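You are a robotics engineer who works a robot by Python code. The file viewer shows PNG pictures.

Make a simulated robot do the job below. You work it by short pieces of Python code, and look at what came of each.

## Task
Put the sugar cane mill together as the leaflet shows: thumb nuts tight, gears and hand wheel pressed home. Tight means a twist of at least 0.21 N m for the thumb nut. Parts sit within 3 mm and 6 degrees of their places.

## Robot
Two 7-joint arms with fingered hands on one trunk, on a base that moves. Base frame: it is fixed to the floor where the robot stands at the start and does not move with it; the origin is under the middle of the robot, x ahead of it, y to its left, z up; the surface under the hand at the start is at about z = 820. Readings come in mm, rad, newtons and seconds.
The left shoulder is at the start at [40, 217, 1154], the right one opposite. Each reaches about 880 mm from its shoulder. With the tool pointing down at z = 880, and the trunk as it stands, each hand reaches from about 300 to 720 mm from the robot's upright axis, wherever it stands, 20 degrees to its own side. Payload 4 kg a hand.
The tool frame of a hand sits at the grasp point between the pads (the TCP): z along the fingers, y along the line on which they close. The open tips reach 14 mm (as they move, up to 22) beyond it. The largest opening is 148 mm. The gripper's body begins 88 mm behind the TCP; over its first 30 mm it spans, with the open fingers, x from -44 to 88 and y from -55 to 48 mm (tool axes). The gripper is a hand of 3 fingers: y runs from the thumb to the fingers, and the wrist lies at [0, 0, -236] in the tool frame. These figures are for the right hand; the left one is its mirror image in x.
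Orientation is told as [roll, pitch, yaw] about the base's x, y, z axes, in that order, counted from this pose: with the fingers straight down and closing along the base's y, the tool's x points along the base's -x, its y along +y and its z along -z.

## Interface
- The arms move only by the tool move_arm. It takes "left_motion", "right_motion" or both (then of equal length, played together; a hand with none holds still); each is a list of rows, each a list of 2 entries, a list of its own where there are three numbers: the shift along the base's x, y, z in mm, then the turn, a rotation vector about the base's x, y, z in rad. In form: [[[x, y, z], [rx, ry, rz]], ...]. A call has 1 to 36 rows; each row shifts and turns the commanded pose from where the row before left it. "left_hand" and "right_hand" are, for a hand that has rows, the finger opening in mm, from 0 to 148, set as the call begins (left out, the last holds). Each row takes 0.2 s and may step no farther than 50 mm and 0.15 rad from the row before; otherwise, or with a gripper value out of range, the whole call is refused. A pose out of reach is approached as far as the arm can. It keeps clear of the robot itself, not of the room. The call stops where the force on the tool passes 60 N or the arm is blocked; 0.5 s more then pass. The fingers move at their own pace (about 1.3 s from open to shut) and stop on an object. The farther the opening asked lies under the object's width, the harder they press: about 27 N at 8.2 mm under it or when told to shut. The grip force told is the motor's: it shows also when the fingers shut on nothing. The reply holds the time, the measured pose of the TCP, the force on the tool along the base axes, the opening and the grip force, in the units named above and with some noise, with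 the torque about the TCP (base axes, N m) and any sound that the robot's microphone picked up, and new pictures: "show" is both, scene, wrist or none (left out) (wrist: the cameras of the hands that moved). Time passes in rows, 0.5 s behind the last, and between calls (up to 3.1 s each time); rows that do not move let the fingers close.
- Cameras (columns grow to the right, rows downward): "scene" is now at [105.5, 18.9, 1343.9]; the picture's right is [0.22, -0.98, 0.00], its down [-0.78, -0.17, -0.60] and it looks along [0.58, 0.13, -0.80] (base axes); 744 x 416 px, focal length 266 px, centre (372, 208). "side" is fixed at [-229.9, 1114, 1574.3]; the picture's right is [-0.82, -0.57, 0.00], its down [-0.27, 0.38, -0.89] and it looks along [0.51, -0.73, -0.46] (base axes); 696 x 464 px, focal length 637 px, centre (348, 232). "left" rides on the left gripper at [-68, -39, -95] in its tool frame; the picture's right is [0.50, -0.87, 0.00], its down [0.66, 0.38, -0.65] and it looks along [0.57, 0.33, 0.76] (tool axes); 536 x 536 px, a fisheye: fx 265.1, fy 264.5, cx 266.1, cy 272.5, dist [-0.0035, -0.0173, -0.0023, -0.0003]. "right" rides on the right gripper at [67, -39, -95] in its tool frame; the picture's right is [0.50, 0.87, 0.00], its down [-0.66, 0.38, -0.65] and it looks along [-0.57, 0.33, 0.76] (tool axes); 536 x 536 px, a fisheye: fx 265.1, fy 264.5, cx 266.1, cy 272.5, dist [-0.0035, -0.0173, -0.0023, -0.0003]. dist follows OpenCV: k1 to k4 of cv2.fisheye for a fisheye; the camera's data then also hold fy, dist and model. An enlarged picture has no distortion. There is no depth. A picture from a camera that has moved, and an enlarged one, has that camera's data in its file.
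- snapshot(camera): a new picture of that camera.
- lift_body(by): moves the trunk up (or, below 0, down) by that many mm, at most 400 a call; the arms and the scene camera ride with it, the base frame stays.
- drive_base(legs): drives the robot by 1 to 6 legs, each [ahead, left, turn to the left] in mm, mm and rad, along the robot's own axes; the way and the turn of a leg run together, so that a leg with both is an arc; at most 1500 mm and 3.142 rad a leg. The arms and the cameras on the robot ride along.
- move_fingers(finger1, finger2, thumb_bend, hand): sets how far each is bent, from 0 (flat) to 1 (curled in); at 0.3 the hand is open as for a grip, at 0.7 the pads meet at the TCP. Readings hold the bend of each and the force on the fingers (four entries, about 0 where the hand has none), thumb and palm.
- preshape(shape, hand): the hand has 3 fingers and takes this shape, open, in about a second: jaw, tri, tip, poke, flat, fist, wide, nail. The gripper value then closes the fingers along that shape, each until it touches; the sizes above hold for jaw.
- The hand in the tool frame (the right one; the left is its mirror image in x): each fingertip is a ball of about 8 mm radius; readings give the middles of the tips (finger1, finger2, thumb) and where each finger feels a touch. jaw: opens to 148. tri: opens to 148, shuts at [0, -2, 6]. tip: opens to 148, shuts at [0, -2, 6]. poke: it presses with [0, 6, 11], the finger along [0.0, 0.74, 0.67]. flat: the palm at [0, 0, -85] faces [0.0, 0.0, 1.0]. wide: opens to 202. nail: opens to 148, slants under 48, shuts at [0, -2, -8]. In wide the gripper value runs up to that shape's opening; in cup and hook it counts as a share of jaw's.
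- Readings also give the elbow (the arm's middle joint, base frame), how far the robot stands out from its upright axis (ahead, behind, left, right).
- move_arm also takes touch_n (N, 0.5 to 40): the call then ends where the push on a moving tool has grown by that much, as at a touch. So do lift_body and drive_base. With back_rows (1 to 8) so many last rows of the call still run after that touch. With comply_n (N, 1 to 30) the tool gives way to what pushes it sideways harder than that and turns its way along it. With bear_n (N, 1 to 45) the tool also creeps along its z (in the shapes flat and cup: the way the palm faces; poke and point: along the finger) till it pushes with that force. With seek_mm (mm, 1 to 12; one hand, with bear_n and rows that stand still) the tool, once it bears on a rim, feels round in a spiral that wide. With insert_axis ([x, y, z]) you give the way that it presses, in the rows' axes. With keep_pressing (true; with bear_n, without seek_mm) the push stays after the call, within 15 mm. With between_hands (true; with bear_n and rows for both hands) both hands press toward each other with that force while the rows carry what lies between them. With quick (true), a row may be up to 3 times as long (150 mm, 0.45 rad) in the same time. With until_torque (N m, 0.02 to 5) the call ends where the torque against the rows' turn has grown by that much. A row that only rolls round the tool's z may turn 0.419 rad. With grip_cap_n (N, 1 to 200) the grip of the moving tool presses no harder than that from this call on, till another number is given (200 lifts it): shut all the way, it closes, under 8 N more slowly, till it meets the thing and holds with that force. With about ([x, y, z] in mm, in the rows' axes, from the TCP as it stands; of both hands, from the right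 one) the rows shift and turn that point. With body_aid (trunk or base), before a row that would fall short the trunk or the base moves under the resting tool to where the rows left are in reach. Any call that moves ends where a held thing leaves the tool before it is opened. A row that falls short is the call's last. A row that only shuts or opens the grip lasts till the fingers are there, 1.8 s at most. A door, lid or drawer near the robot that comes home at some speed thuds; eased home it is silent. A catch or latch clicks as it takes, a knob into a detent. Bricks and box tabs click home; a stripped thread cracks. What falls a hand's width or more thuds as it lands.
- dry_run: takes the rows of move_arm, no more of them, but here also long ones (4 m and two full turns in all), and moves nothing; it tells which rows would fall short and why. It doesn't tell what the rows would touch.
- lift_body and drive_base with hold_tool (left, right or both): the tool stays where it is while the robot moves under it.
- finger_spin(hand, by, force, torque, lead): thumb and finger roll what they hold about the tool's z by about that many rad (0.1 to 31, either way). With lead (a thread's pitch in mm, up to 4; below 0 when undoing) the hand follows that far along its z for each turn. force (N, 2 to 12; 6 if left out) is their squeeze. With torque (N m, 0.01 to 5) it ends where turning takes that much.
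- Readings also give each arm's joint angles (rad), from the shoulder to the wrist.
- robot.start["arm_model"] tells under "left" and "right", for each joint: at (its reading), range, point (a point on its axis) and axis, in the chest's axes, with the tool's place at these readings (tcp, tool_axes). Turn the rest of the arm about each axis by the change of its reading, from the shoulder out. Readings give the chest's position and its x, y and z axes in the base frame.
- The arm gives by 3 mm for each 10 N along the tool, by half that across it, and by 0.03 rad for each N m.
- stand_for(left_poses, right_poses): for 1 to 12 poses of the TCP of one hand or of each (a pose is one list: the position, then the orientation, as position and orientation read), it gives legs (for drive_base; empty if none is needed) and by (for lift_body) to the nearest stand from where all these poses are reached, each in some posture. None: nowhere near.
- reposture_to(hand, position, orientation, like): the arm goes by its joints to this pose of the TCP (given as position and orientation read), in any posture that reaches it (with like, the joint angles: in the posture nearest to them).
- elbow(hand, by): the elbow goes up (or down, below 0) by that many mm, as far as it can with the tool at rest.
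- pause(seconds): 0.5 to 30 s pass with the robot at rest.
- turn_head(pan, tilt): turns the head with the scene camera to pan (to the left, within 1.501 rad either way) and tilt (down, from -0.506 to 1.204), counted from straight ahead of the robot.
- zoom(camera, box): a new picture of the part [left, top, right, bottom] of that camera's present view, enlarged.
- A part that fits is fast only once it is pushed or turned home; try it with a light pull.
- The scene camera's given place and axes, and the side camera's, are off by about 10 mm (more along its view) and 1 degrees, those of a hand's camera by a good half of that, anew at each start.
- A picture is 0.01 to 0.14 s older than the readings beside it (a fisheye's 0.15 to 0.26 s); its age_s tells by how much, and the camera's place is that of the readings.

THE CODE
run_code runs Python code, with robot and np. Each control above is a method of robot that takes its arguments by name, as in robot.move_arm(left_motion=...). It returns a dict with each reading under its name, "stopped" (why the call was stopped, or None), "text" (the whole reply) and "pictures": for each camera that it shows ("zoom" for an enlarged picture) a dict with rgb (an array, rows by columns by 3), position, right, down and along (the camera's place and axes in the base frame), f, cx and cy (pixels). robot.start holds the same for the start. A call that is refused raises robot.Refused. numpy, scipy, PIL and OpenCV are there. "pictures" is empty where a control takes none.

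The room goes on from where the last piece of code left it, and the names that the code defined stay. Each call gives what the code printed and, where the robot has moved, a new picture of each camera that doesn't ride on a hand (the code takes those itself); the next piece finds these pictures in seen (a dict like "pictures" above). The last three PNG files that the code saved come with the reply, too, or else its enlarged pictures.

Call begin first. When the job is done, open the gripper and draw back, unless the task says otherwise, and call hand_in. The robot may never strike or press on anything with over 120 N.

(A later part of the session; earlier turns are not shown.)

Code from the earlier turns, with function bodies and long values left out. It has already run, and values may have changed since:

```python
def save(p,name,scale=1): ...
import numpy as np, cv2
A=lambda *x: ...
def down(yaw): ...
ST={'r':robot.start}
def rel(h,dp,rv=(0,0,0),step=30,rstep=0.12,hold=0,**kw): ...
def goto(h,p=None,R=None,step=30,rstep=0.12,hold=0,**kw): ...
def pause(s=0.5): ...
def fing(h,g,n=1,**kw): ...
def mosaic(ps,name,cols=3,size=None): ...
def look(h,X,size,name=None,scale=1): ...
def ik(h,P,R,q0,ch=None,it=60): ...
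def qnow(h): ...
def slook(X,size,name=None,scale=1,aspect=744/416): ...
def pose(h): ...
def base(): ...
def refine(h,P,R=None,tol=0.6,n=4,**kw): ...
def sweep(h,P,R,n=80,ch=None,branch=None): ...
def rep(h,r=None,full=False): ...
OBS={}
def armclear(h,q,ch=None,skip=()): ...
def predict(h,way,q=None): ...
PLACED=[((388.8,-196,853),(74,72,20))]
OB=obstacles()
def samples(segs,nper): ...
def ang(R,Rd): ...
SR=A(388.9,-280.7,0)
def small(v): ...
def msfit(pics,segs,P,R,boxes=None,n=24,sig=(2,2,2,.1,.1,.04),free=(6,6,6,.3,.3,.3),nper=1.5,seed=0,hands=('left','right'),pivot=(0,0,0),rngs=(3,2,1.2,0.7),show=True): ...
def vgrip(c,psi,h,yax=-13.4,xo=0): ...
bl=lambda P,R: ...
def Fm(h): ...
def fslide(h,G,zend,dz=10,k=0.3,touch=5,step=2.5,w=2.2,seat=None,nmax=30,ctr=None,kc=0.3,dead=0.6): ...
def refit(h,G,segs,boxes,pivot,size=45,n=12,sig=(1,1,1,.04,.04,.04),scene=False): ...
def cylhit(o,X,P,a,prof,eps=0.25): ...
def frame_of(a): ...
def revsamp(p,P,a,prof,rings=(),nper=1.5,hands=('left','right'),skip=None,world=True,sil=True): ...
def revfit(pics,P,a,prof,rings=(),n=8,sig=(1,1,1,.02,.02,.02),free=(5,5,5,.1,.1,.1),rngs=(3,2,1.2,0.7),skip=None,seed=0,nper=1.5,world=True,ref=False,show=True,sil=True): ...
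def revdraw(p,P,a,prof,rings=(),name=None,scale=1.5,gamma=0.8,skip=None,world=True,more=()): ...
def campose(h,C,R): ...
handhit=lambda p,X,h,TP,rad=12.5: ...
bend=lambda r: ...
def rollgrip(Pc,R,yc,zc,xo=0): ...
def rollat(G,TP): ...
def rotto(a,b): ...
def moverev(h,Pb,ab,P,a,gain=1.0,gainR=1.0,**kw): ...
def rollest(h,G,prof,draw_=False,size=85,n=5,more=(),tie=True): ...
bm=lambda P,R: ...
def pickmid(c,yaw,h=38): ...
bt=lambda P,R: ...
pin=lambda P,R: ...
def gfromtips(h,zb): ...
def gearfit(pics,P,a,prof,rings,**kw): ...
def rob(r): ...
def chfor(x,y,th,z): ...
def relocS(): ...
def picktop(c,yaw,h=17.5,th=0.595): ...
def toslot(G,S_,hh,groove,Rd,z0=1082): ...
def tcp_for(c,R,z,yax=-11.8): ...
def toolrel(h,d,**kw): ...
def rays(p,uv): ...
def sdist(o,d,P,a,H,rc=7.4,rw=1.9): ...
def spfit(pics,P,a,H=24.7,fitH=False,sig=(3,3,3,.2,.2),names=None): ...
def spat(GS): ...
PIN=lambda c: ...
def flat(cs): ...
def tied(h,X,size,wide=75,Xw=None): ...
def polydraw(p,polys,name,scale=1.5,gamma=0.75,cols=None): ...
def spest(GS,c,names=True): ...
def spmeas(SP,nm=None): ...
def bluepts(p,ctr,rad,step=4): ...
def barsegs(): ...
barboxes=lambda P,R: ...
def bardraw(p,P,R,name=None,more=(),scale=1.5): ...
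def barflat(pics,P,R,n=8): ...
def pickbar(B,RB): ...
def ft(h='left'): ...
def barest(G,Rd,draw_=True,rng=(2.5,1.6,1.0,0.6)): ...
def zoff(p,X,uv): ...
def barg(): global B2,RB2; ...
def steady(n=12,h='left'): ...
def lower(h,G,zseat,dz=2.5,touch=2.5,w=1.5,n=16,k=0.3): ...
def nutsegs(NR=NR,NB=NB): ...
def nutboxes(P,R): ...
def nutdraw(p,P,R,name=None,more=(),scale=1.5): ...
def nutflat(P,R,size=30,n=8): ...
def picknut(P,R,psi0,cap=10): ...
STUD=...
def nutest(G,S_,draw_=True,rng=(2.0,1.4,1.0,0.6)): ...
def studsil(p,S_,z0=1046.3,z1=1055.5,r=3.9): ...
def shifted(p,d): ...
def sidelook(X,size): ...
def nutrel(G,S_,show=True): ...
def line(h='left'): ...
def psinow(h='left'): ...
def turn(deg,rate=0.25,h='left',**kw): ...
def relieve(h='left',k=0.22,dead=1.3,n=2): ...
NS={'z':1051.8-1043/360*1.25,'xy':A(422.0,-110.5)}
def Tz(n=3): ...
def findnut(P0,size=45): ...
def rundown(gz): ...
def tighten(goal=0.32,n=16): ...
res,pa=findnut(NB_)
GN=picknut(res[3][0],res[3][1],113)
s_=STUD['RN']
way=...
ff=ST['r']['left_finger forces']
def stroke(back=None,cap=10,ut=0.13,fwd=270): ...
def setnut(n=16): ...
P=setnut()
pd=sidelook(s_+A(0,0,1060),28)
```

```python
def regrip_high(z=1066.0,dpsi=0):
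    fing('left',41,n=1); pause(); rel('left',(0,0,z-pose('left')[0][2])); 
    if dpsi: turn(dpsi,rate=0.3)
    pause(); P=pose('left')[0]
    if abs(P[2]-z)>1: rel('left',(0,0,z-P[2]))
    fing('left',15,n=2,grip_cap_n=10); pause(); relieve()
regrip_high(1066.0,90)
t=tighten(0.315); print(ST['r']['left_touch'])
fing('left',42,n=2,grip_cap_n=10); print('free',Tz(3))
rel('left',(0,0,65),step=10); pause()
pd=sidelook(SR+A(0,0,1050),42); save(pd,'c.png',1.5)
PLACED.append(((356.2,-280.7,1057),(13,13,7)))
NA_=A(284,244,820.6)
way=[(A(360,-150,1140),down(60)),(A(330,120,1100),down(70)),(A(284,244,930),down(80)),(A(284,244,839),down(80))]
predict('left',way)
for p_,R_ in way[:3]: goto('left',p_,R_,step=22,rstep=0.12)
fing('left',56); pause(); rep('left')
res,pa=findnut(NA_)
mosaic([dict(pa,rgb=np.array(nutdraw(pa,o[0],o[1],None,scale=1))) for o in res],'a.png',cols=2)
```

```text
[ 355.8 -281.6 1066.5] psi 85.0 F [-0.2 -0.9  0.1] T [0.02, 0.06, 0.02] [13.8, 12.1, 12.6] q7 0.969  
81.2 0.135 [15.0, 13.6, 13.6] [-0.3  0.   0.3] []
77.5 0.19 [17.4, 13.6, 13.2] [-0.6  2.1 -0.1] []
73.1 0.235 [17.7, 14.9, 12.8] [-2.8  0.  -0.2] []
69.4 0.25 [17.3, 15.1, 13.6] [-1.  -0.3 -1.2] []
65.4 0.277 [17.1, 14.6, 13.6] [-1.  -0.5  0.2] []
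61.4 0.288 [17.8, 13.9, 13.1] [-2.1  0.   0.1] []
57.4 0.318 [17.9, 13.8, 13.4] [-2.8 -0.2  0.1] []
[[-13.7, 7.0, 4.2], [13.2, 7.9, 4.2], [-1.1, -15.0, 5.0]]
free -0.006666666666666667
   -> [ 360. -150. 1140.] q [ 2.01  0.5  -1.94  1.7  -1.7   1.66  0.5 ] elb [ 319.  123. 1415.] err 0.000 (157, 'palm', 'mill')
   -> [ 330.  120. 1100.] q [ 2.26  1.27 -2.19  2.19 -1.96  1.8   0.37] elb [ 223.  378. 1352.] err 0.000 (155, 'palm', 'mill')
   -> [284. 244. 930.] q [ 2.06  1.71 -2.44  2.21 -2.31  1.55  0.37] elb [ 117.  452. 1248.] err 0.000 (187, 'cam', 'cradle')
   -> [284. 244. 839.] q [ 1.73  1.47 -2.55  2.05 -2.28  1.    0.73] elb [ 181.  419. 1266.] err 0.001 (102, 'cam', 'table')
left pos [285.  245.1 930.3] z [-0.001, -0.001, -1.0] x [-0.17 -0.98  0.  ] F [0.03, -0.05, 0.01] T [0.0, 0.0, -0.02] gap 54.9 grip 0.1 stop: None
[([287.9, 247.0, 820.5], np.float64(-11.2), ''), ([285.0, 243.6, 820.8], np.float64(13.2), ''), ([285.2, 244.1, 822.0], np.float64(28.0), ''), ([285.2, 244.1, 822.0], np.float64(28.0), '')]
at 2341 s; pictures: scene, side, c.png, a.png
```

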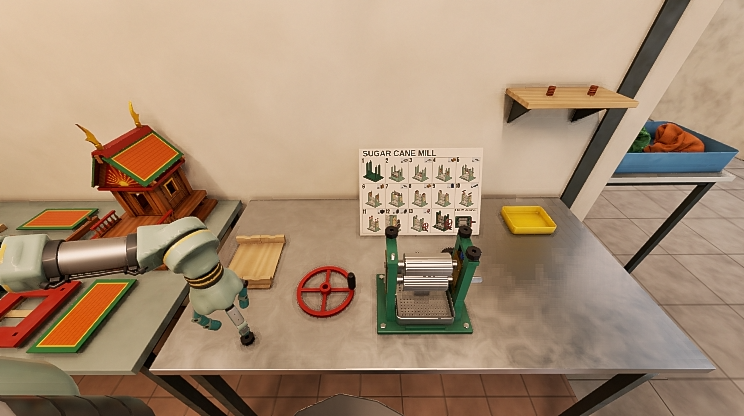

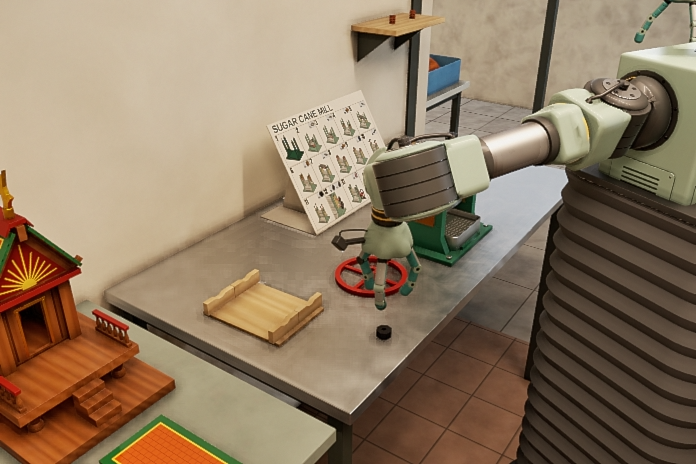

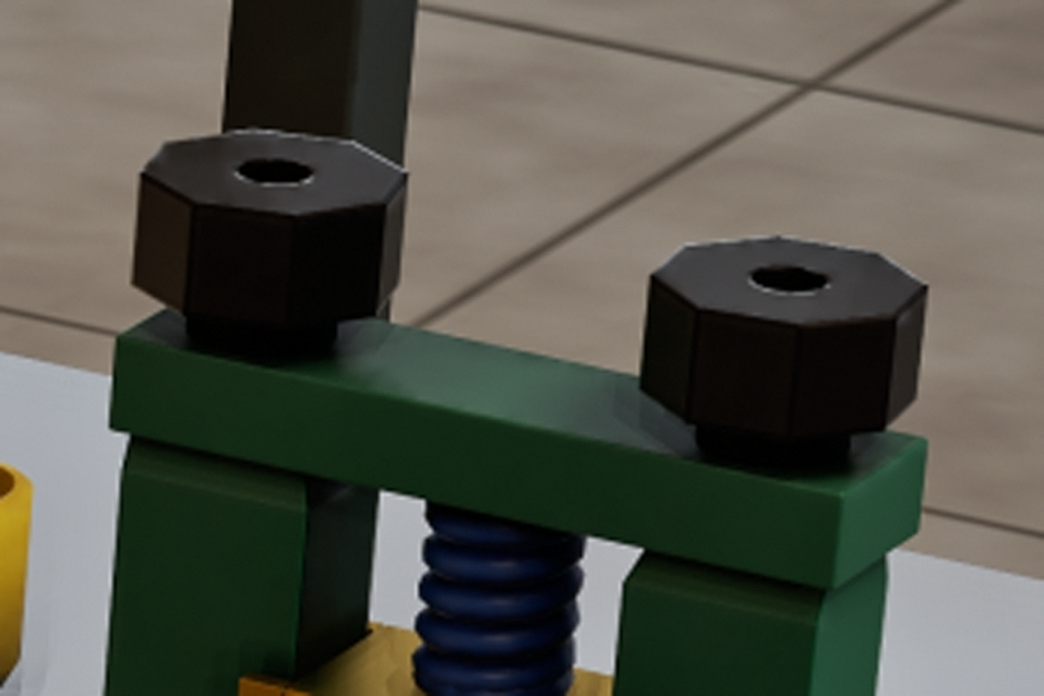

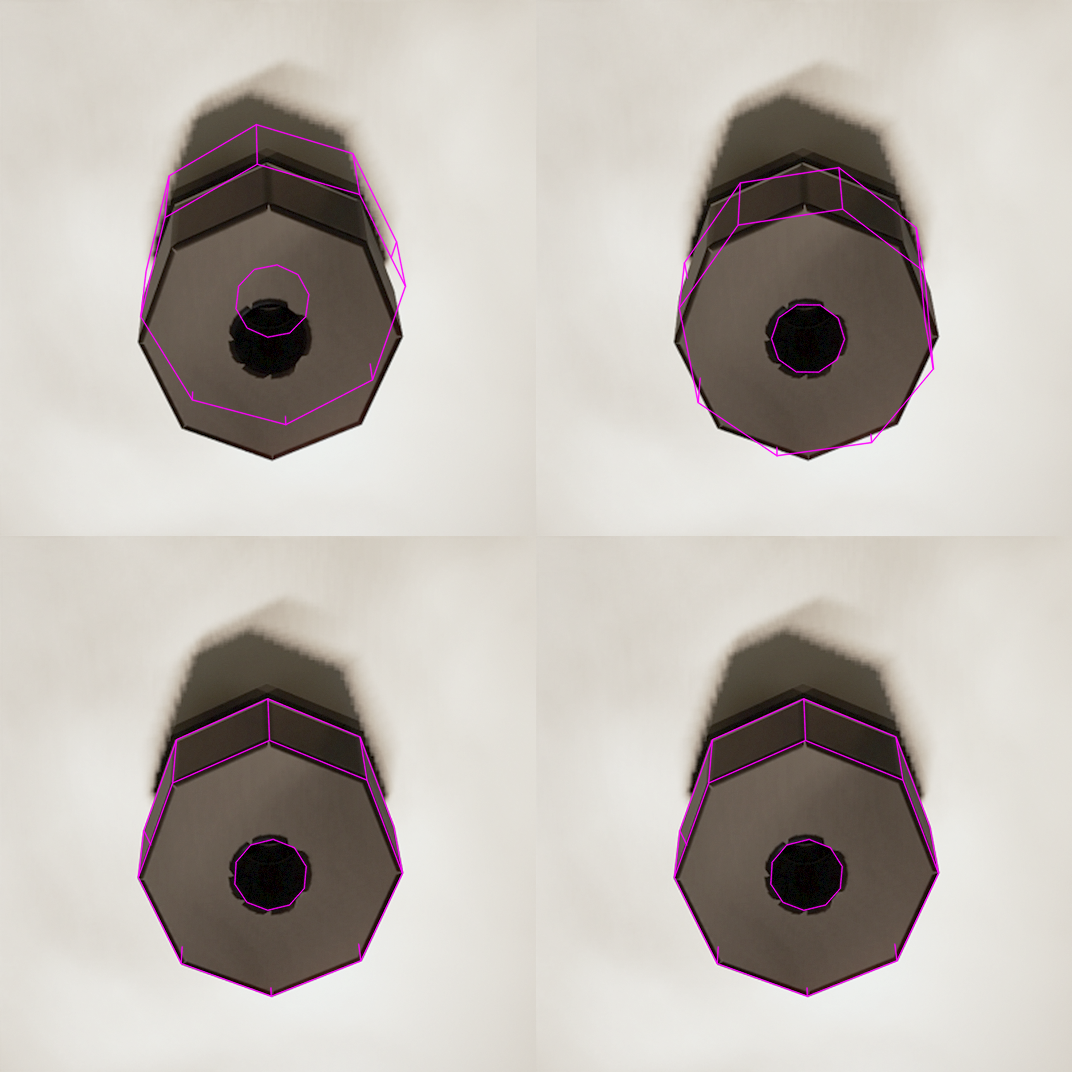

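```python
GN=picknut(res[3][0],res[3][1],115)
s_=STUD['LN']
way=[(A(285,240,1000),down(118)),(A(320,60,1125),down(145)),(s_+A(0,0,1110),down(170)),(s_+A(0,0,1070),down(180)),(s_+A(0,0,1065),down(30)),(s_+A(0,0,1065),down(-90))]
predict('left',way)
ff=ST['r']['left_finger forces']
if min(ff[0],ff[1],ff[4])>5:
    for p_,R_ in way[:3]: goto('left',p_,R_,step=20,rstep=0.1)
    refine('left',s_+A(0,0.5,1081),down(170)); ft()
    out=nutrel(GN,s_); rep('left')
```

```text
refine 3 [-0.9  -0.58  1.86] [-0.09 -0.13  0.18]
  msfit [0.62, 0.62, 0.62, 0.62, 0.62] d [-0.1   1.06  1.07] [0.   0.   1.13]
  msfit [0.6, 0.6, 0.6, 0.6, 0.59] d [ 0.24 -1.68  0.37] [ 0.    0.   -0.11]
g [ 0.2  -0.19 21.13]
  msfit [0.62, 0.62, 0.62, 0.61, 0.61] d [0.15 0.94 0.96] [ 0.    0.   -1.16]
g [-1.2  -0.64 18.44]
   [[-17.0, 9.8, 4.9], [18.5, 9.3, 4.6], [0.3, -21.4, 5.2]] [8.6, 7.7, 8.7] 9.6 [ 0.2  0.1 -0. ]
   [[-17.0, 9.8, 4.9], [18.5, 9.3, 4.6], [0.3, -21.4, 5.2]] [8.6, 7.7, 8.7] 10.2 [0.5 0.4 0.2]
   [[-17.0, 9.8, 4.9], [18.5, 9.3, 4.6], [0.3, -21.4, 5.2]] [8.8, 7.7, 8.8] 10.0 [0.  0.3 0.1]
   [[-18.0, 9.9, 5.7], [18.5, 9.3, 4.6], [0.2, -21.1, 6.1]] [8.5, 7.5, 9.5] 10.5 [-0.2  0.1  0.2]
   [[-18.0, 9.9, 5.7], [18.5, 9.3, 4.6], [0.2, -21.1, 6.1]] [8.6, 7.5, 9.6] 10.0 [ 0.1 -0.1 -0.4]
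   [[-18.0, 9.9, 5.7], [19.0, 10.3, 5.5], [0.2, -21.1, 6.1]] [8.1, 7.8, 10.0] 9.6 [-0.1  0.6  0. ]
   [[-18.0, 9.9, 5.7], [19.0, 10.3, 5.5], [0.2, -21.1, 6.1]] [8.0, 7.9, 10.1] 10.2 [-0.1 -0.2 -0.1]
   [[-18.0, 9.9, 5.7], [19.0, 10.3, 5.5], [0.2, -21.1, 6.1]] [8.0, 7.8, 10.0] 9.7 [-0.   0.2 -0. ]
left pos [284.8 243.7 849.3] z [-0.002, 0.002, -1.0] x [ 0.47 -0.88 -0.  ] F [-0.02, 0.23, -0.05] T [0.02, 0.0, -0.03] gap 27.9 grip 9.7 stop: None
   tips [[-18.0, 9.9, 5.7], [19.0, 10.3, 5.5], [0.2, -21.1, 6.1]] ff [8.0, 7.8, 10.0, 0.1] bend [0.64, 0.63, 0.62] touch [[-13.9, 5.3, 4.4], [15.0, 5.5, 5.1], [0.1, -15.8, 5.0]] 
   q [1.667, 1.529, -2.391, 2.098, -2.292, 1.122, 1.318] elb [ 165.  435. 1258.]
  msfit [0.64, 0.64, 0.64, 0.64, 0.64] d [0.81 0.68 0.72] [1.03 0.11 1.74]
(array([-0.43, -1.11, 17.71]), array([[-0.03, -1.  ,  0.01],
       [-1.  ,  0.03,  0.01],
       [-0.01, -0.01, -1.  ]]))
   -> [ 285.  240. 1000.] q [ 1.91  1.72 -2.02  2.28 -2.26  1.84  0.92] elb [ 112.  459. 1254.] err 0.000 (137, 'cam', 'table')
   -> [ 320.   60. 1125.] q [ 2.02  1.12 -1.82  2.18 -1.95  1.94  1.81] elb [ 264.  334. 1349.] err 0.000 (214, 'palm', 'mill')
   -> [ 356. -111. 1110.] q [ 1.83  0.64 -1.72  1.81 -1.95  1.85  2.4 ] elb [ 332.  167. 1351.] err 0.000 (133, 'palm', 'mill')
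   -> [ 356. -111. 1070.] q [ 1.74  0.64 -1.72  1.83 -2.01  1.8   2.62] elb [ 337.  167. 1323.] err 0.000 (93, 'palm', 'mill')
   -> [ 356. -111. 1065.] q [ 1.89  0.61 -1.96  1.83 -1.82  1.57  0.07] elb [ 330.  160. 1364.] err 0.000 (88, 'cam', 'mill')
   -> [ 356. -111. 1065.] q [ 1.97  0.58 -2.08  1.84 -1.72  1.46 -2.  ] elb [ 324.  153. 1386.] err 0.000 (88, 'palm', 'mill')
   refine 3 [ 0.55 -0.4  -1.55] [ 0.34  0.12 -0.07]
   [[-18.2, 8.8, 6.3], [17.5, 8.8, 5.3], [-0.5, -21.4, 5.2]] [8.0, 7.6, 10.9] 10.1 [-0.  -0.1 -0.1]
   left n [-0.62 -0.78] px/mm 12.7 nut [ 354.8 -108.4 1065.8]
   scene n [-0.1  -0.99] px/mm 10.4 nut [ 357.3 -109.4 1063.5]
   side n [-0.9  -0.44] px/mm 10.8 nut [ 355.4 -109.1 1064.2]
left pos [ 355.7 -110.6 1082.1] z [0.003, 0.005, -1.0] x [ 0.98 -0.17  0.  ] F [-0.41, -0.31, -0.15] T [-0.04, -0.02, -0.03] gap 28.4 grip 10.3 stop: None
at 2373 s; pictures: scene, side, a.png, b.png, c.png
```

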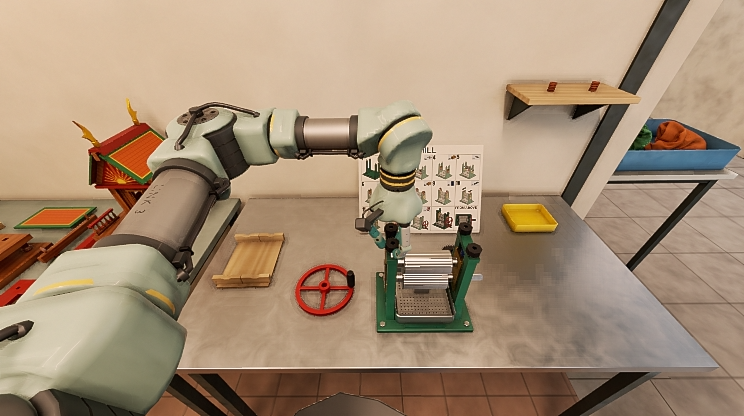

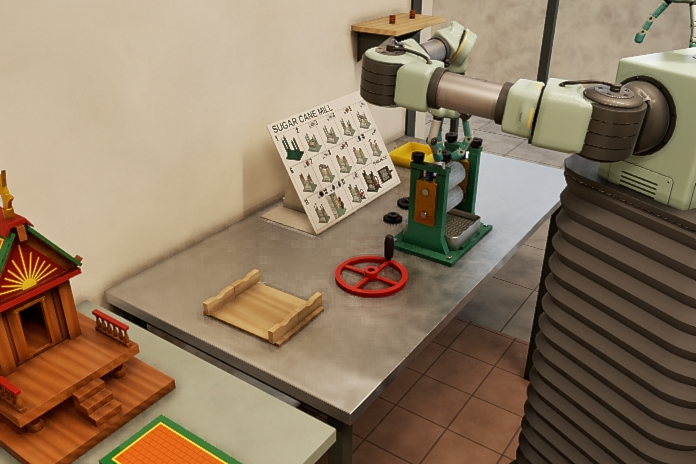

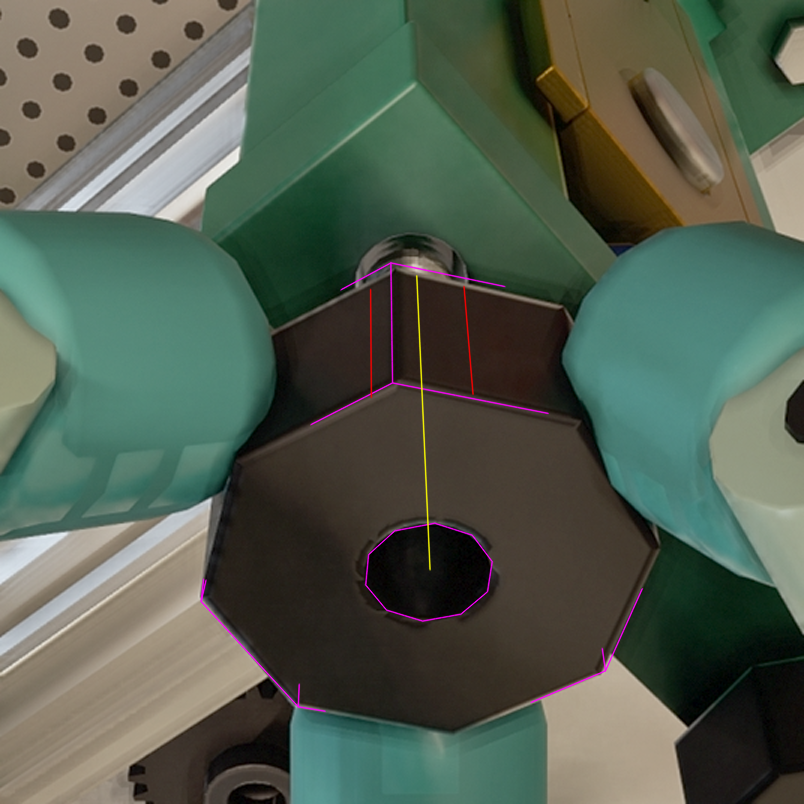

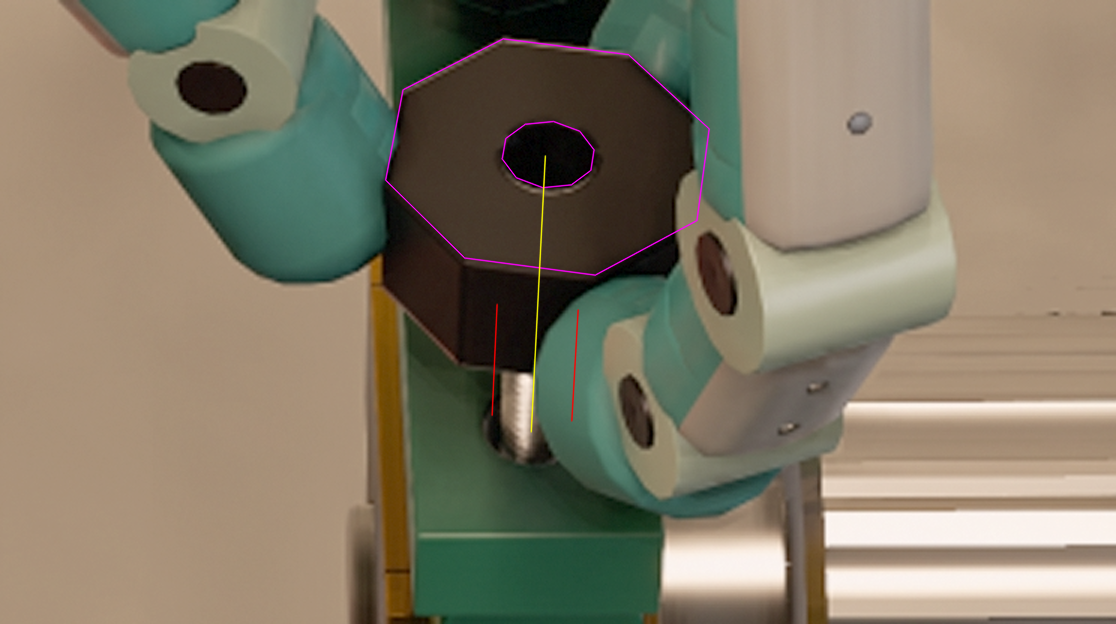

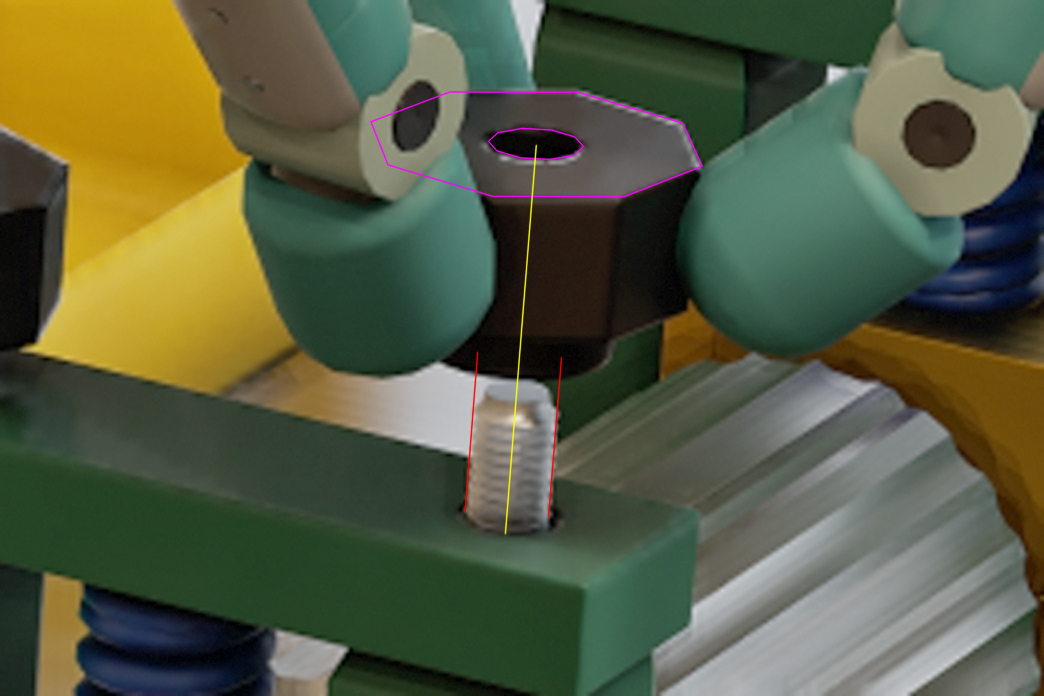

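```python
rel('left',(0.1,0,-3),step=1.5)
P=setnut()
if P[2]<1072.5:
    tot=rundown(17.2)
pd=sidelook(s_+A(0,0,1060),28); save(pd,'c.png',1.5)
```

```text
[ 354.9 -110.9 1079. ] [ 0.3  0.  -0.5] [8.1, 7.7, 10.9] False
[ 355.4 -110.8 1077. ] [-1.  -0.8  2. ] [8.9, 7.8, 11.2] False
[ 354.8 -109.9 1075.5] [ 0.  -0.4  0.4] [8.2, 8.0, 11.3] False
[ 354.2 -112.2 1074.3] [ 1.1 -1.2  0.8] [8.1, 8.0, 10.2] False
[ 355.  -110.7 1072.1] [ 1.3 -1.7  0.2] [8.0, 8.0, 10.0] False
[ 355.1 -112.  1072.2] [ 1.4 -1.2 -0. ] [8.0, 8.1, 10.1] False
   >> stopped in row 2 (left hand): the force on the tool changed by as much as was asked; the commanded pose now lies on the row's line, as far along as the tool got
[ 354.7 -111.5 1070.6] [ 1.1  0.4 -1.1] [7.5, 6.9, 10.8] True
   >> stopped in row 2 (left hand): the force on the tool changed by as much as was asked; the commanded pose now lies on the row's line, as far along as the tool got
[ 354.7 -111.7 1070.4] [0.6 1.1 0.8] [7.2, 7.0, 12.0] True
   >> stopped in row 2 (left hand): the force on the tool changed by as much as was asked; the commanded pose now lies on the row's line, as far along as the tool got
[ 354.7 -111.7 1070.3] [0.9 1.7 1.4] [7.3, 7.1, 12.2] True
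[ 354.7 -111.5 1070.2] [ 1.1 -0.4  2.5] [7.8, 7.8, 11.6] False
   [ 356.8 -110.4 1069.2] psi -90.0 F [2.3 0.8 1.5] T [-0.04, -0.05, 0.05] [8.6, 8.5, 10.2] q7 -2.002  
   [ 356.4 -111.  1068.9] psi -90.0 F [ 2.9 -1.4  2.2] T [-0.01, 0.01, 0.04] [8.5, 8.0, 8.5] q7 -2.0  
   [ 356.7 -110.5 1069. ] psi -90.0 F [ 3.7 -0.5  2.4] T [-0.02, 0.04, 0.02] [7.9, 7.8, 8.0] q7 -2.005  
   [ 357.  -111.3 1067.7] psi -90.0 F [2.1 1.6 0.7] T [0.0, -0.03, 0.0] [4.9, 9.3, 9.2] q7 -1.997  
   [ 355.6 -112.1 1065.1] psi -90.0 F [1.8 1.5 2.2] T [0.0, 0.0, 0.02] [6.1, 9.5, 8.8] q7 -1.991  
   >> stopped in row 16 (left hand): the torque grew by the amount asked; the commanded pose is now the measured one
   [ 354.8 -111.5 1066.3] psi -3.0 F [-2.   1.7 -0.1] T [0.03, -0.06, 0.14] [9.8, 7.5, 5.9] q7 -0.517 stopped in row 16 (left hand): the torque grew by the amount asked; the commanded pose is now the measured one 
total 1522.7499321191517
at 2466 s; pictures: scene, side, c.png
```

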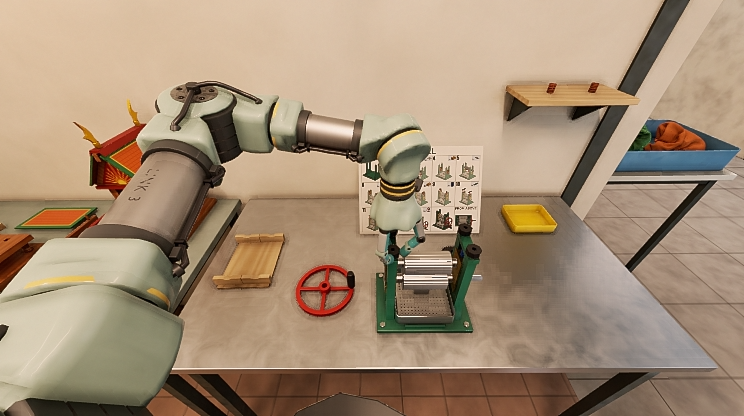

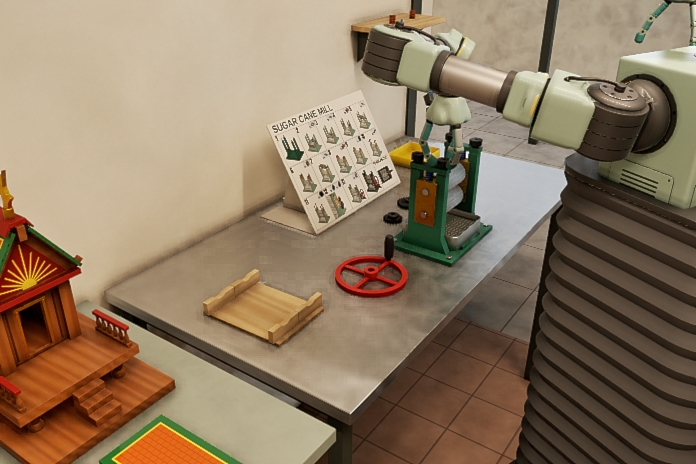

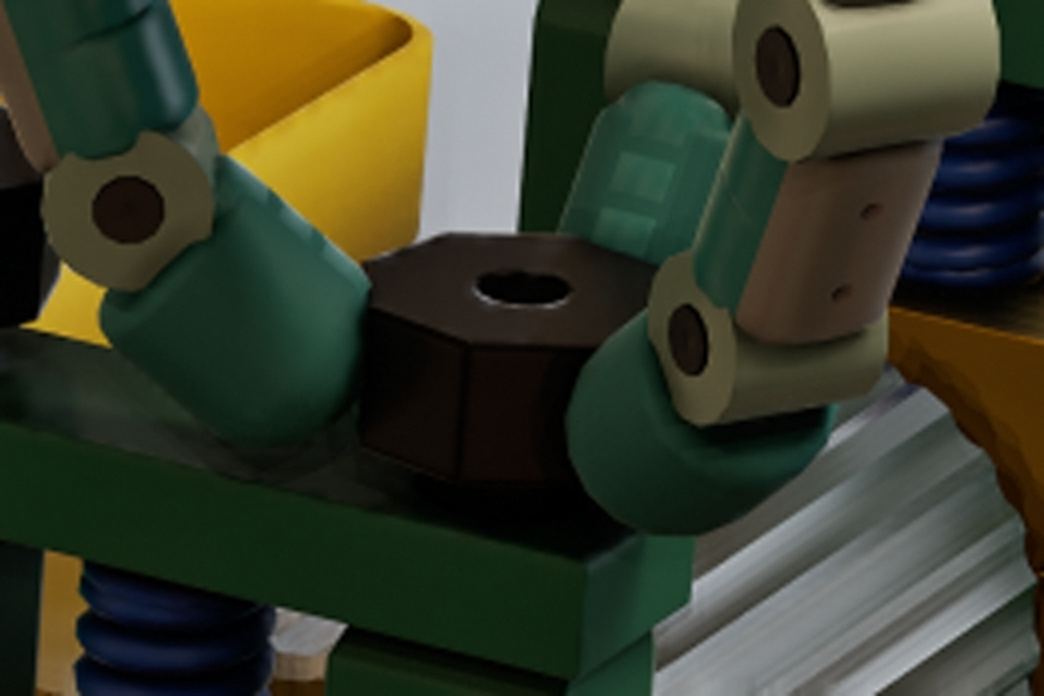

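```python
regrip_high(1066.5,90)
t=tighten(0.315); print(ST['r']['left_touch'])
fing('left',42,n=2,grip_cap_n=10); print('free',Tz(3))
rel('left',(0,0,40),step=10); pause()
PLACED.append(((356.1,-111.3,1057),(13,13,7)))
def recheck(S_,psi,z=1066.3):
    goto('left',S_+A(0,0,1112),down(psi),step=20); refine('left',S_+A(0,0,1090),down(psi))
    goto('left',S_+A(0,0,z),down(psi),step=5,touch_n=2.5); pause(); line()
    fing('left',15,n=2,grip_cap_n=10); pause(); relieve()
    def yawnow():
        pa=look('left',S_+A(0,0,1060),28); return pa
    p0=slook(S_+A(0,0,1060),26)
    t=tighten(0.30,n=10)
    fing('left',42,n=2,grip_cap_n=10); rel('left',(0,0,45),step=10); pause()
recheck(STUD['LF']+A(0.3,0.6,0),-47.1+6+135)
recheck(STUD['RF']+A(0,0.6,0),-5.7+6+90)
pd=sidelook(A(388.8,-196,1030),75); save(pd,'c.png',1.5)
```

```text
[ 355.1 -110.7 1064.4] psi 87.0 F [ 0.8 -0.1 -0.2] T [0.02, 0.02, 0.02] [11.0, 11.3, 12.8] q7 0.993  
83.5 0.105 [15.8, 16.2, 16.3] [0.4 1.9 0.1] []
79.6 0.185 [17.5, 16.8, 16.1] [-2.2  3.7  0.2] []
75.7 0.195 [18.0, 16.2, 16.4] [-2.2  3.6 -0.1] []
71.4 0.21 [17.8, 15.8, 17.3] [-2.7  1.3  0.3] []
67.8 0.25 [17.5, 15.9, 17.4] [-3.   1.8  0.3] []
63.6 0.263 [17.4, 15.8, 17.6] [-2.9  1.5 -0.4] []
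59.6 0.25 [17.6, 14.5, 19.0] [-0.9  1.9  0. ] []
55.5 0.298 [17.9, 14.6, 18.9] [-2.8  2.  -0.4] []
51.4 0.323 [18.2, 14.7, 17.8] [-4.8  4.   0.1] []
[[-13.2, 7.5, 6.2], [14.3, 6.9, 5.8], [0.4, -15.3, 5.7]]
free -0.01
   refine 3 [ 0.59 -1.02 -0.7 ] [ 0.06 -0.02 -0.08]
   [ 423.1 -112.3 1068. ] psi 94.0 F [0.1 0.1 0. ] T [-0.02, 0.01, -0.01] [0.1, 0.0, 0.0] q7 0.885  
   [ 423.4 -111.5 1066.5] psi 94.0 F [1.5 1.5 0.4] T [0.0, -0.02, -0.01] [11.6, 12.1, 13.6] q7 0.885  
90.4 0.075 [15.5, 17.2, 19.1] [1.3 1.2 0.4] []
86.3 0.16 [15.9, 16.5, 18.8] [2.2 0.7 0.4] []
82.4 0.24 [17.0, 16.9, 16.1] [ 0.4 -3.1 -0.2] []
78.5 0.312 [19.8, 18.3, 13.9] [-0.1 -3.1  0.1] []
   refine 3 [ 1.65 -0.02 -0.63] [0.05 0.02 0.29]
   [ 421.9 -280.9 1065.6] psi 90.0 F [-0.3 -0.   0.2] T [0.02, -0.02, -0.04] [0.1, 0.1, 0.0] q7 0.726  
   [ 423.6 -279.6 1064.1] psi 90.0 F [-1.6  2.3 -3.4] T [0.04, 0.02, -0.02] [13.8, 13.5, 12.2] q7 0.728  
86.3 0.12 [13.2, 15.1, 12.9] [-1.6  1.6 -4.8] []
82.5 0.235 [13.6, 15.3, 13.1] [-2.2  2.3 -5. ] []
78.6 0.3 [14.5, 15.6, 14.2] [ 1.1 -0.7 -2. ] []
at 2560 s; pictures: scene, side, c.png
```

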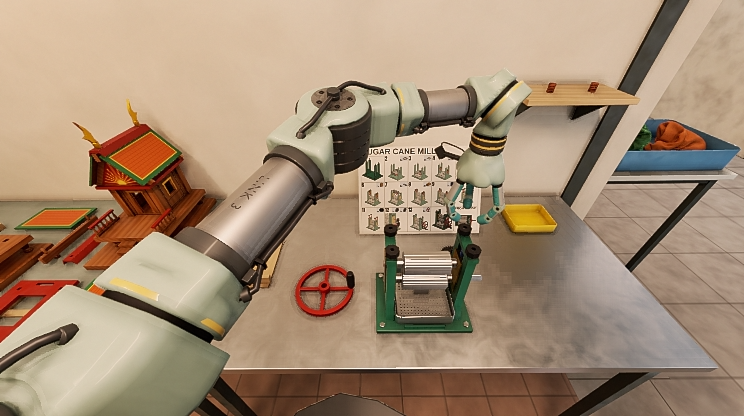

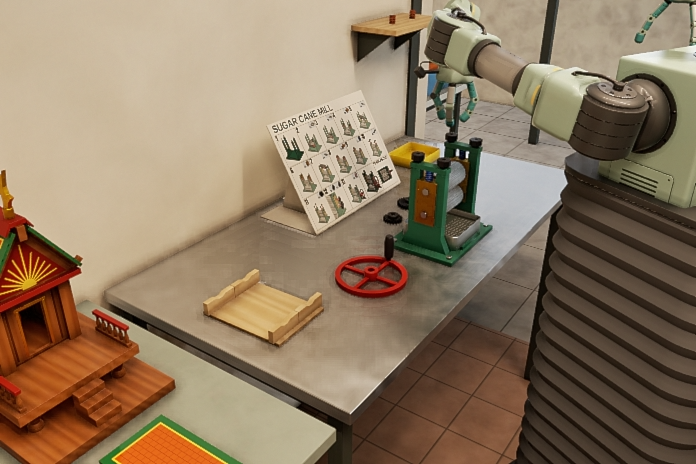

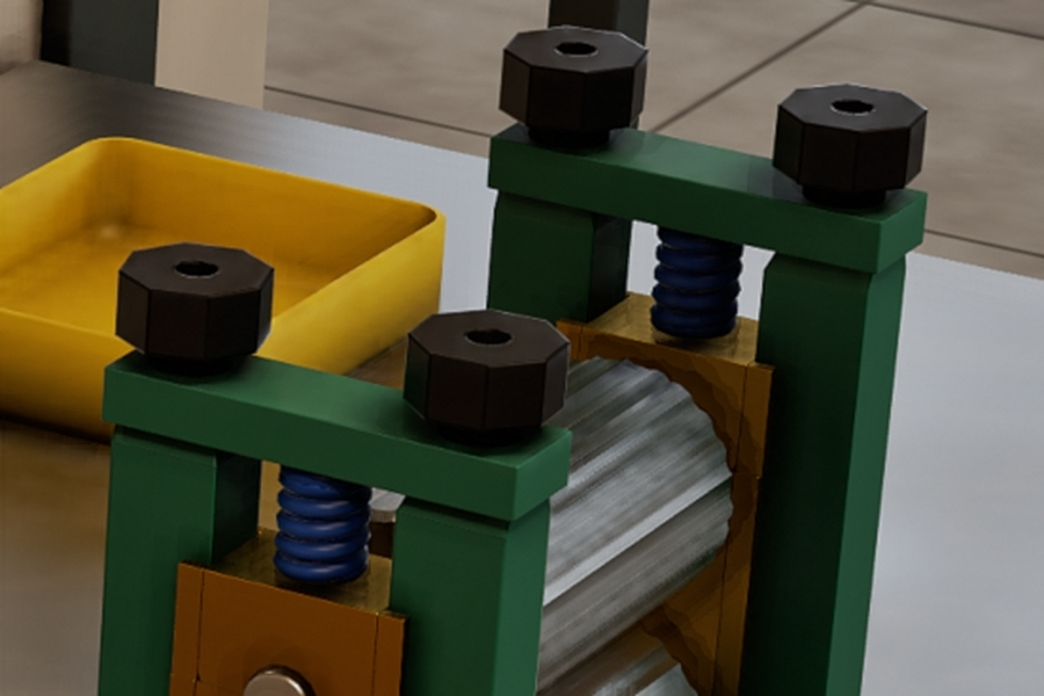

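```python
rel('left',(0,0,30),step=15)
goto('left',A(400,-100,1160),down(60),step=25,rstep=0.12)
goto('left',A(330,200,1160),down(40),step=25,rstep=0.12)
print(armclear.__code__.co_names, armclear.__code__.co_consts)
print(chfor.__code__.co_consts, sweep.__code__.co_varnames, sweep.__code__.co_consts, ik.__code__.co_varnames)
print(OBS if len(str(OBS))<1500 else OBS.keys())
print(ST['r']['chest position'], base(), qnow('right'), pose('right'))
o=ik('right',pose('right')[0],pose('right')[1],qnow('right')); print(o)
```

```text
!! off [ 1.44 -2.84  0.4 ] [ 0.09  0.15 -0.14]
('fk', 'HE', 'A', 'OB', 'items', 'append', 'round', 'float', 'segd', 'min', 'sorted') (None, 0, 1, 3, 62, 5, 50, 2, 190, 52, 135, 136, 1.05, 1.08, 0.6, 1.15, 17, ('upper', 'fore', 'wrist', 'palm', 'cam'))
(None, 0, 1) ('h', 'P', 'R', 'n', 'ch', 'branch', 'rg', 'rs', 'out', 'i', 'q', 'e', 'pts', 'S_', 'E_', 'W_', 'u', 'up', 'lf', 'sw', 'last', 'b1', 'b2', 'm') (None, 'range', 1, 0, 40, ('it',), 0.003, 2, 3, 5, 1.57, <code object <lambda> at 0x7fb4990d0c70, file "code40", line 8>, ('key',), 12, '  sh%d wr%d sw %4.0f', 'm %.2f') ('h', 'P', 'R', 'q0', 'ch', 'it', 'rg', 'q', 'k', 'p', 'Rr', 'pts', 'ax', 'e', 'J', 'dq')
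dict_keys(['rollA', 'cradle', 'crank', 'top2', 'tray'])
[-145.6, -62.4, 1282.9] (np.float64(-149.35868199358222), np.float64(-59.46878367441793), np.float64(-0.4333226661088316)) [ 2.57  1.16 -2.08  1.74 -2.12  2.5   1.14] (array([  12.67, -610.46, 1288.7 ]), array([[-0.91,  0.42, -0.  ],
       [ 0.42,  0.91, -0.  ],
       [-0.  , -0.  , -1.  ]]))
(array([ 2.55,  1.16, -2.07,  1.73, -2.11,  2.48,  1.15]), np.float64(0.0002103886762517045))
at 2568 s; pictures: scene, side
```

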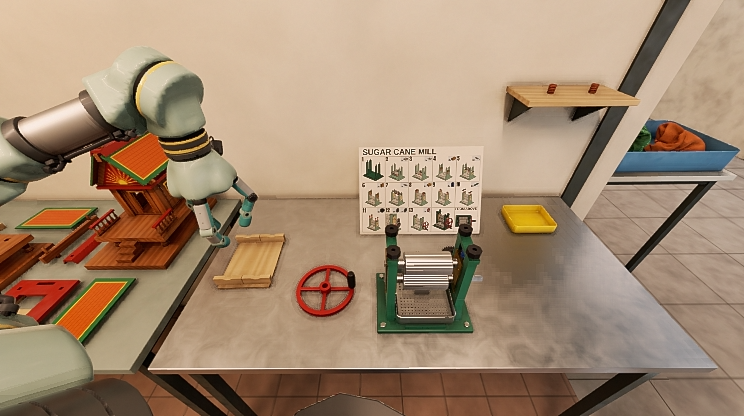

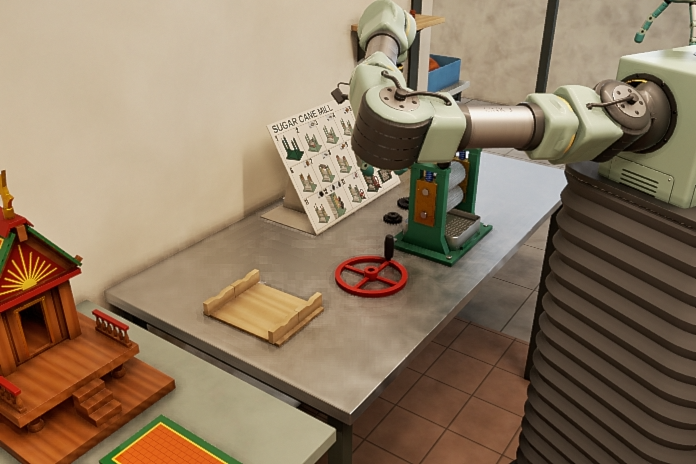

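```python
print(OB)
RG=np.array(robot.start['arm_model']['right']['range']); print(RG.round(2).tolist())
def side(roll):
    # tool z=+y; roll=0: thumb up (tool -y = +z world)
    z=A(0,1,0); y=A(0,0,-1); x=np.cross(y,z); R=np.array([x,y,z]).T
    c,s=np.cos(np.radians(roll)),np.sin(np.radians(roll))
    return R@np.array([[c,-s,0],[s,c,0],[0,0,1]])
print(side(0), 'cam dir', side(0)@A(67,-39,0), side(180)@A(67,-39,0))
def allik(h,P,R,ch,n=40,seed=0):
    rs=np.random.RandomState(seed); out=[]; rg=np.array(robot.start['arm_model'][h]['range'])
    for i in range(n):
        q,e=ik(h,P,R,rs.uniform(rg[:,0]*0.8,rg[:,1]*0.8),ch,40)
        if e<0.003:
            m=min((q-rg[:,0]).min(),(rg[:,1]-q).min()); c=[x for x in armclear(h,q,ch) if x[1] in('upper','fore','wrist')]
            out.append((round(float(m),2),q.round(2),c[0] if c else None))
    return out
print(armclear('right',qnow('right')))
for st in [(-60,-127,0),(-60,-200,10),(-60,-280,15),(-60,-330,20)]:
    ch=chfor(st[0],st[1],np.radians(st[2]),1260); print('STANCE',st)
    for nm,P,R in [('SG',A(540.7,-213,835),down(0)),('LG',A(551.6,-325,835),down(0)),('up',A(388.5,-310,983.5),side(0)),('low',A(389,-310,925),side(180)),('far',A(389,-440,925),side(180))]:
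        o=sorted(allik('right',P,R,ch,25),key=lambda t:-min(t[0],(t[2][0] if t[2] else 200)/150))
        print('  ',nm,[(a,b.tolist(),c) for a,b,c in o[:2]])
```

```text
[623., 389., 862.],
       [619., 389., 862.],
       [615., 389., 862.],
       [615., 337., 862.],
       [615., 285., 862.],
       [615., 233., 862.],
       [615., 233., 820.],
       [615., 233., 834.],
       [615., 233., 848.],
       [615., 233., 862.],
       [615., 389., 820.],
       [615., 389., 834.],
       [615., 389., 848.],
       [615., 389., 862.],
       [627., 233., 820.],
       [627., 233., 834.],
       [627., 233., 848.],
       [627., 233., 862.],
       [627., 389., 820.],
       [627., 389., 834.],
       [627., 389., 848.],
       [627., 389., 862.],
       [446., 231., 820.],
       [450., 231., 820.],
       [454., 231., 820.],
       [458., 231., 820.],
       [458., 283., 820.],
       [458., 335., 820.],
       [458., 387., 820.],
       [454., 387., 820.],
       [450., 387., 820.],
       [446., 387., 820.],
       [446., 335., 820.],
       [446., 283., 820.],
       [446., 231., 820.],
       [446., 231., 862.],
       [450., 231., 862.],
       [454., 231., 862.],
       [458., 231., 862.],
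       [458., 283., 862.],
       [458., 335., 862.],
       [458., 387., 862.],
       [454., 387., 862.],
       [450., 387., 862.],
       [446., 387., 862.],
       [446., 335., 862.],
       [446., 283., 862.],
       [446., 231., 862.],
       [446., 231., 820.],
       [446., 231., 834.],
       [446., 231., 848.],
       [446., 231., 862.],
       [446., 387., 820.],
       [446., 387., 834.],
       [446., 387., 848.],
       [446., 387., 862.],
       [458., 231., 820.],
       [458., 231., 834.],
       [458., 231., 848.],
       [458., 231., 862.],
       [458., 387., 820.],
       [458., 387., 834.],
       [458., 387., 848.],
       [458., 387., 862.]]), 'crank': array([[425.  ,  10.  , 835.  ],
       [419.12,   8.09, 835.  ],
       [415.49,   3.09, 835.  ],
       [415.49,  -3.09, 835.  ],
       [419.12,  -8.09, 835.  ],
       [425.  , -10.  , 835.  ],
       [430.88,  -8.09, 835.  ],
       [434.51,  -3.09, 835.  ],
       [434.51,   3.09, 835.  ],
       [430.88,   8.09, 835.  ],
       [425.  ,  10.  , 835.  ],
       [425.  ,  10.  , 858.33],
       [419.12,   8.09, 858.33],
       [415.49,   3.09, 858.33],
       [415.49,  -3.09, 858.33],
       [419.12,  -8.09, 858.33],
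       [425.  , -10.  , 858.33],
       [430.88,  -8.09, 858.33],
       [434.51,  -3.09, 858.33],
       [434.51,   3.09, 858.33],
       [430.88,   8.09, 858.33],
       [425.  ,  10.  , 858.33],
       [425.  ,  10.  , 881.67],
       [419.12,   8.09, 881.67],
       [415.49,   3.09, 881.67],
       [415.49,  -3.09, 881.67],
       [419.12,  -8.09, 881.67],
       [425.  , -10.  , 881.67],
       [430.88,  -8.09, 881.67],
       [434.51,  -3.09, 881.67],
       [434.51,   3.09, 881.67],
       [430.88,   8.09, 881.67],
       [425.  ,  10.  , 881.67],
       [425.  ,  10.  , 905.  ],
       [419.12,   8.09, 905.  ],
       [415.49,   3.09, 905.  ],
       [415.49,  -3.09, 905.  ],
       [419.12,  -8.09, 905.  ],
       [425.  , -10.  , 905.  ],
       [430.88,  -8.09, 905.  ],
       [434.51,  -3.09, 905.  ],
       [434.51,   3.09, 905.  ],
       [430.88,   8.09, 905.  ],
       [425.  ,  10.  , 905.  ]]), 'tray': array([[ 314.3 , -268.5 ,  834.  ],
       [ 363.97, -268.5 ,  834.  ],
       [ 413.63, -268.5 ,  834.  ],
       [ 463.3 , -268.5 ,  834.  ],
       [ 463.3 , -220.17,  834.  ],
       [ 463.3 , -171.83,  834.  ],
       [ 463.3 , -123.5 ,  834.  ],
       [ 413.63, -123.5 ,  834.  ],
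       [ 363.97, -123.5 ,  834.  ],
       [ 314.3 , -123.5 ,  834.  ],
       [ 314.3 , -171.83,  834.  ],
       [ 314.3 , -220.17,  834.  ],
       [ 314.3 , -268.5 ,  834.  ],
       [ 314.3 , -268.5 ,  874.  ],
       [ 363.97, -268.5 ,  874.  ],
       [ 413.63, -268.5 ,  874.  ],
       [ 463.3 , -268.5 ,  874.  ],
       [ 463.3 , -220.17,  874.  ],
       [ 463.3 , -171.83,  874.  ],
       [ 463.3 , -123.5 ,  874.  ],
       [ 413.63, -123.5 ,  874.  ],
       [ 363.97, -123.5 ,  874.  ],
       [ 314.3 , -123.5 ,  874.  ],
       [ 314.3 , -171.83,  874.  ],
       [ 314.3 , -220.17,  874.  ],
       [ 314.3 , -268.5 ,  874.  ],
       [ 314.3 , -268.5 ,  834.  ],
       [ 314.3 , -268.5 ,  847.33],
       [ 314.3 , -268.5 ,  860.67],
       [ 314.3 , -268.5 ,  874.  ],
       [ 314.3 , -123.5 ,  834.  ],
       [ 314.3 , -123.5 ,  847.33],
       [ 314.3 , -123.5 ,  860.67],
       [ 314.3 , -123.5 ,  874.  ],
       [ 463.3 , -268.5 ,  834.  ],
       [ 463.3 , -268.5 ,  847.33],
       [ 463.3 , -268.5 ,  860.67],
       [ 463.3 , -268.5 ,  874.  ],
       [ 463.3 , -123.5 ,  834.  ],
       [ 463.3 , -123.5 ,  847.33],
       [ 463.3 , -123.5 ,  860.67],
       [ 463.3 , -123.5 ,  874.  ]])}
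[[-1.15, 2.97], [-0.4, 2.57], [-2.57, 2.57], [0.03, 2.51], [-2.86, 2.86], [-2.86, 2.86], [-3.0, 3.0]]
[[ 1.  0.  0.]
 [ 0.  0.  1.]
 [ 0. -1.  0.]] cam dir [67.  0. 39.] [-67.   0. -39.]
[(542, 'upper', 'mill'), (552, 'palm', 'mill'), (566, 'upper', 'table')]
STANCE (-60, -127, 0)
   SG [(0.16, [1.54, 0.04, -2.41, 0.92, -1.29, 1.07, 1.98], (34, 'fore', 'mill')), (0.05, [0.85, -0.36, 0.28, 0.92, 1.95, 2.13, 0.84], (5, 'fore', 'mill'))]
   LG [(0.71, [1.02, 0.31, -0.97, 0.96, 1.53, -1.91, -0.47], (39, 'fore', 'mill')), (0.7, [1.0, 0.3, -0.93, 0.95, 1.51, -1.93, -0.47], (38, 'fore', 'mill'))]
   up [(0.95, [0.33, 0.62, -0.23, 1.42, -1.47, 1.78, -2.05], (110, 'wrist', 'table')), (0.94, [0.35, 0.68, -0.33, 1.42, -1.36, 1.7, -2.06], (110, 'wrist', 'table'))]
   low [(1.15, [0.45, 0.74, -0.69, 1.22, -1.11, 1.63, 0.81], (51, 'wrist', 'table')), (1.18, [0.49, 0.78, -0.79, 1.22, -1.01, 1.58, 0.77], (51, 'wrist', 'table'))]
   far [(0.64, [0.59, 0.8, -0.73, 0.75, -1.35, 2.22, 0.35], (51, 'wrist', 'table')), (0.71, [0.68, 0.85, -1.03, 0.75, -1.1, 2.15, 0.3], (51, 'wrist', 'table'))]
STANCE (-60, -200, 10)
   SG [(0.23, [1.46, -0.11, -2.33, 0.72, -1.35, 1.2, 1.96], (23, 'fore', 'mill')), (0.02, [1.09, -0.06, -1.08, 0.72, -2.84, 1.83, 1.67], (-22, 'fore', 'mill'))]
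   LG [(0.58, [1.04, 0.18, -1.01, 0.9, 1.5, -1.9, -0.38], (47, 'fore', 'mill')), (0.57, [1.02, 0.17, -0.96, 0.9, 1.47, -1.93, -0.38], (45, 'fore', 'mill'))]
   up [(0.97, [0.39, 0.66, -0.51, 1.54, -1.24, 1.41, -1.93], (110, 'wrist', 'table')), (0.97, [0.34, 0.57, -0.36, 1.54, -1.4, 1.52, -1.9], (107, 'fore', 'table'))]
   low [(1.08, [0.45, 0.68, -0.75, 1.36, -1.06, 1.38, 0.95], (51, 'wrist', 'table')), (1.07, [0.44, 0.66, -0.72, 1.36, -1.09, 1.4, 0.96], (51, 'wrist', 'table'))]
   far [(1.02, [0.48, 0.79, -0.67, 1.07, -1.17, 1.84, 0.66], (51, 'wrist', 'table')), (1.04, [0.56, 0.84, -0.89, 1.07, -0.98, 1.77, 0.6], (51, 'wrist', 'table'))]
STANCE (-60, -280, 15)
   SG []
   LG [(0.39, [1.08, -0.02, -1.02, 0.72, 1.43, -1.85, -0.37], (51, 'fore', 'mill')), (0.37, [1.06, -0.03, -0.96, 0.72, 1.38, -1.88, -0.37], (50, 'fore', 'mill'))]
   up [(0.74, [0.87, 0.77, -1.42, 1.61, -0.39, 0.86, -2.27], (110, 'wrist', 'table')), (0.9, [0.47, 0.6, -0.72, 1.61, -1.17, 1.13, -1.82], (110, 'wrist', 'table'))]
   low [(0.99, [0.51, 0.59, -0.89, 1.43, -0.99, 1.14, 1.05], (51, 'wrist', 'table')), (1.05, [0.85, 0.7, -1.52, 1.43, -0.31, 0.97, 0.66], (51, 'wrist', 'table'))]
   far [(1.13, [0.44, 0.73, -0.69, 1.28, -1.09, 1.55, 0.86], (51, 'wrist', 'table')), (1.16, [0.48, 0.76, -0.8, 1.28, -0.99, 1.5, 0.82], (51, 'wrist', 'table'))]
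STANCE (-60, -330, 20)
   SG []
   LG [(0.21, [1.11, -0.19, -0.89, 0.48, 1.25, -1.78, -0.46], (51, 'fore', 'mill')), (0.21, [1.11, -0.19, -0.92, 0.48, 1.28, -1.77, -0.45], (51, 'fore', 'mill'))]
   up [(0.77, [0.89, 0.68, -1.44, 1.62, -0.35, 0.73, -2.23], (110, 'wrist', 'table')), (0.89, [0.54, 0.55, -0.86, 1.62, -1.1, 0.96, -1.77], (110, 'wrist', 'table'))]
   low [(0.93, [0.55, 0.52, -0.98, 1.44, -0.96, 1.01, 1.1], (51, 'wrist', 'table')), (0.94, [0.91, 0.61, -1.63, 1.44, -0.15, 0.86, 0.6], (51, 'wrist', 'table'))]
   far [(1.08, [0.45, 0.68, -0.75, 1.36, -1.06, 1.38, 0.95], (51, 'wrist', 'table')), (1.07, [0.43, 0.67, -0.71, 1.36, -1.09, 1.4, 0.96], (51, 'wrist', 'table'))]
at 2568 s; pictures: none, as the robot has not moved
```

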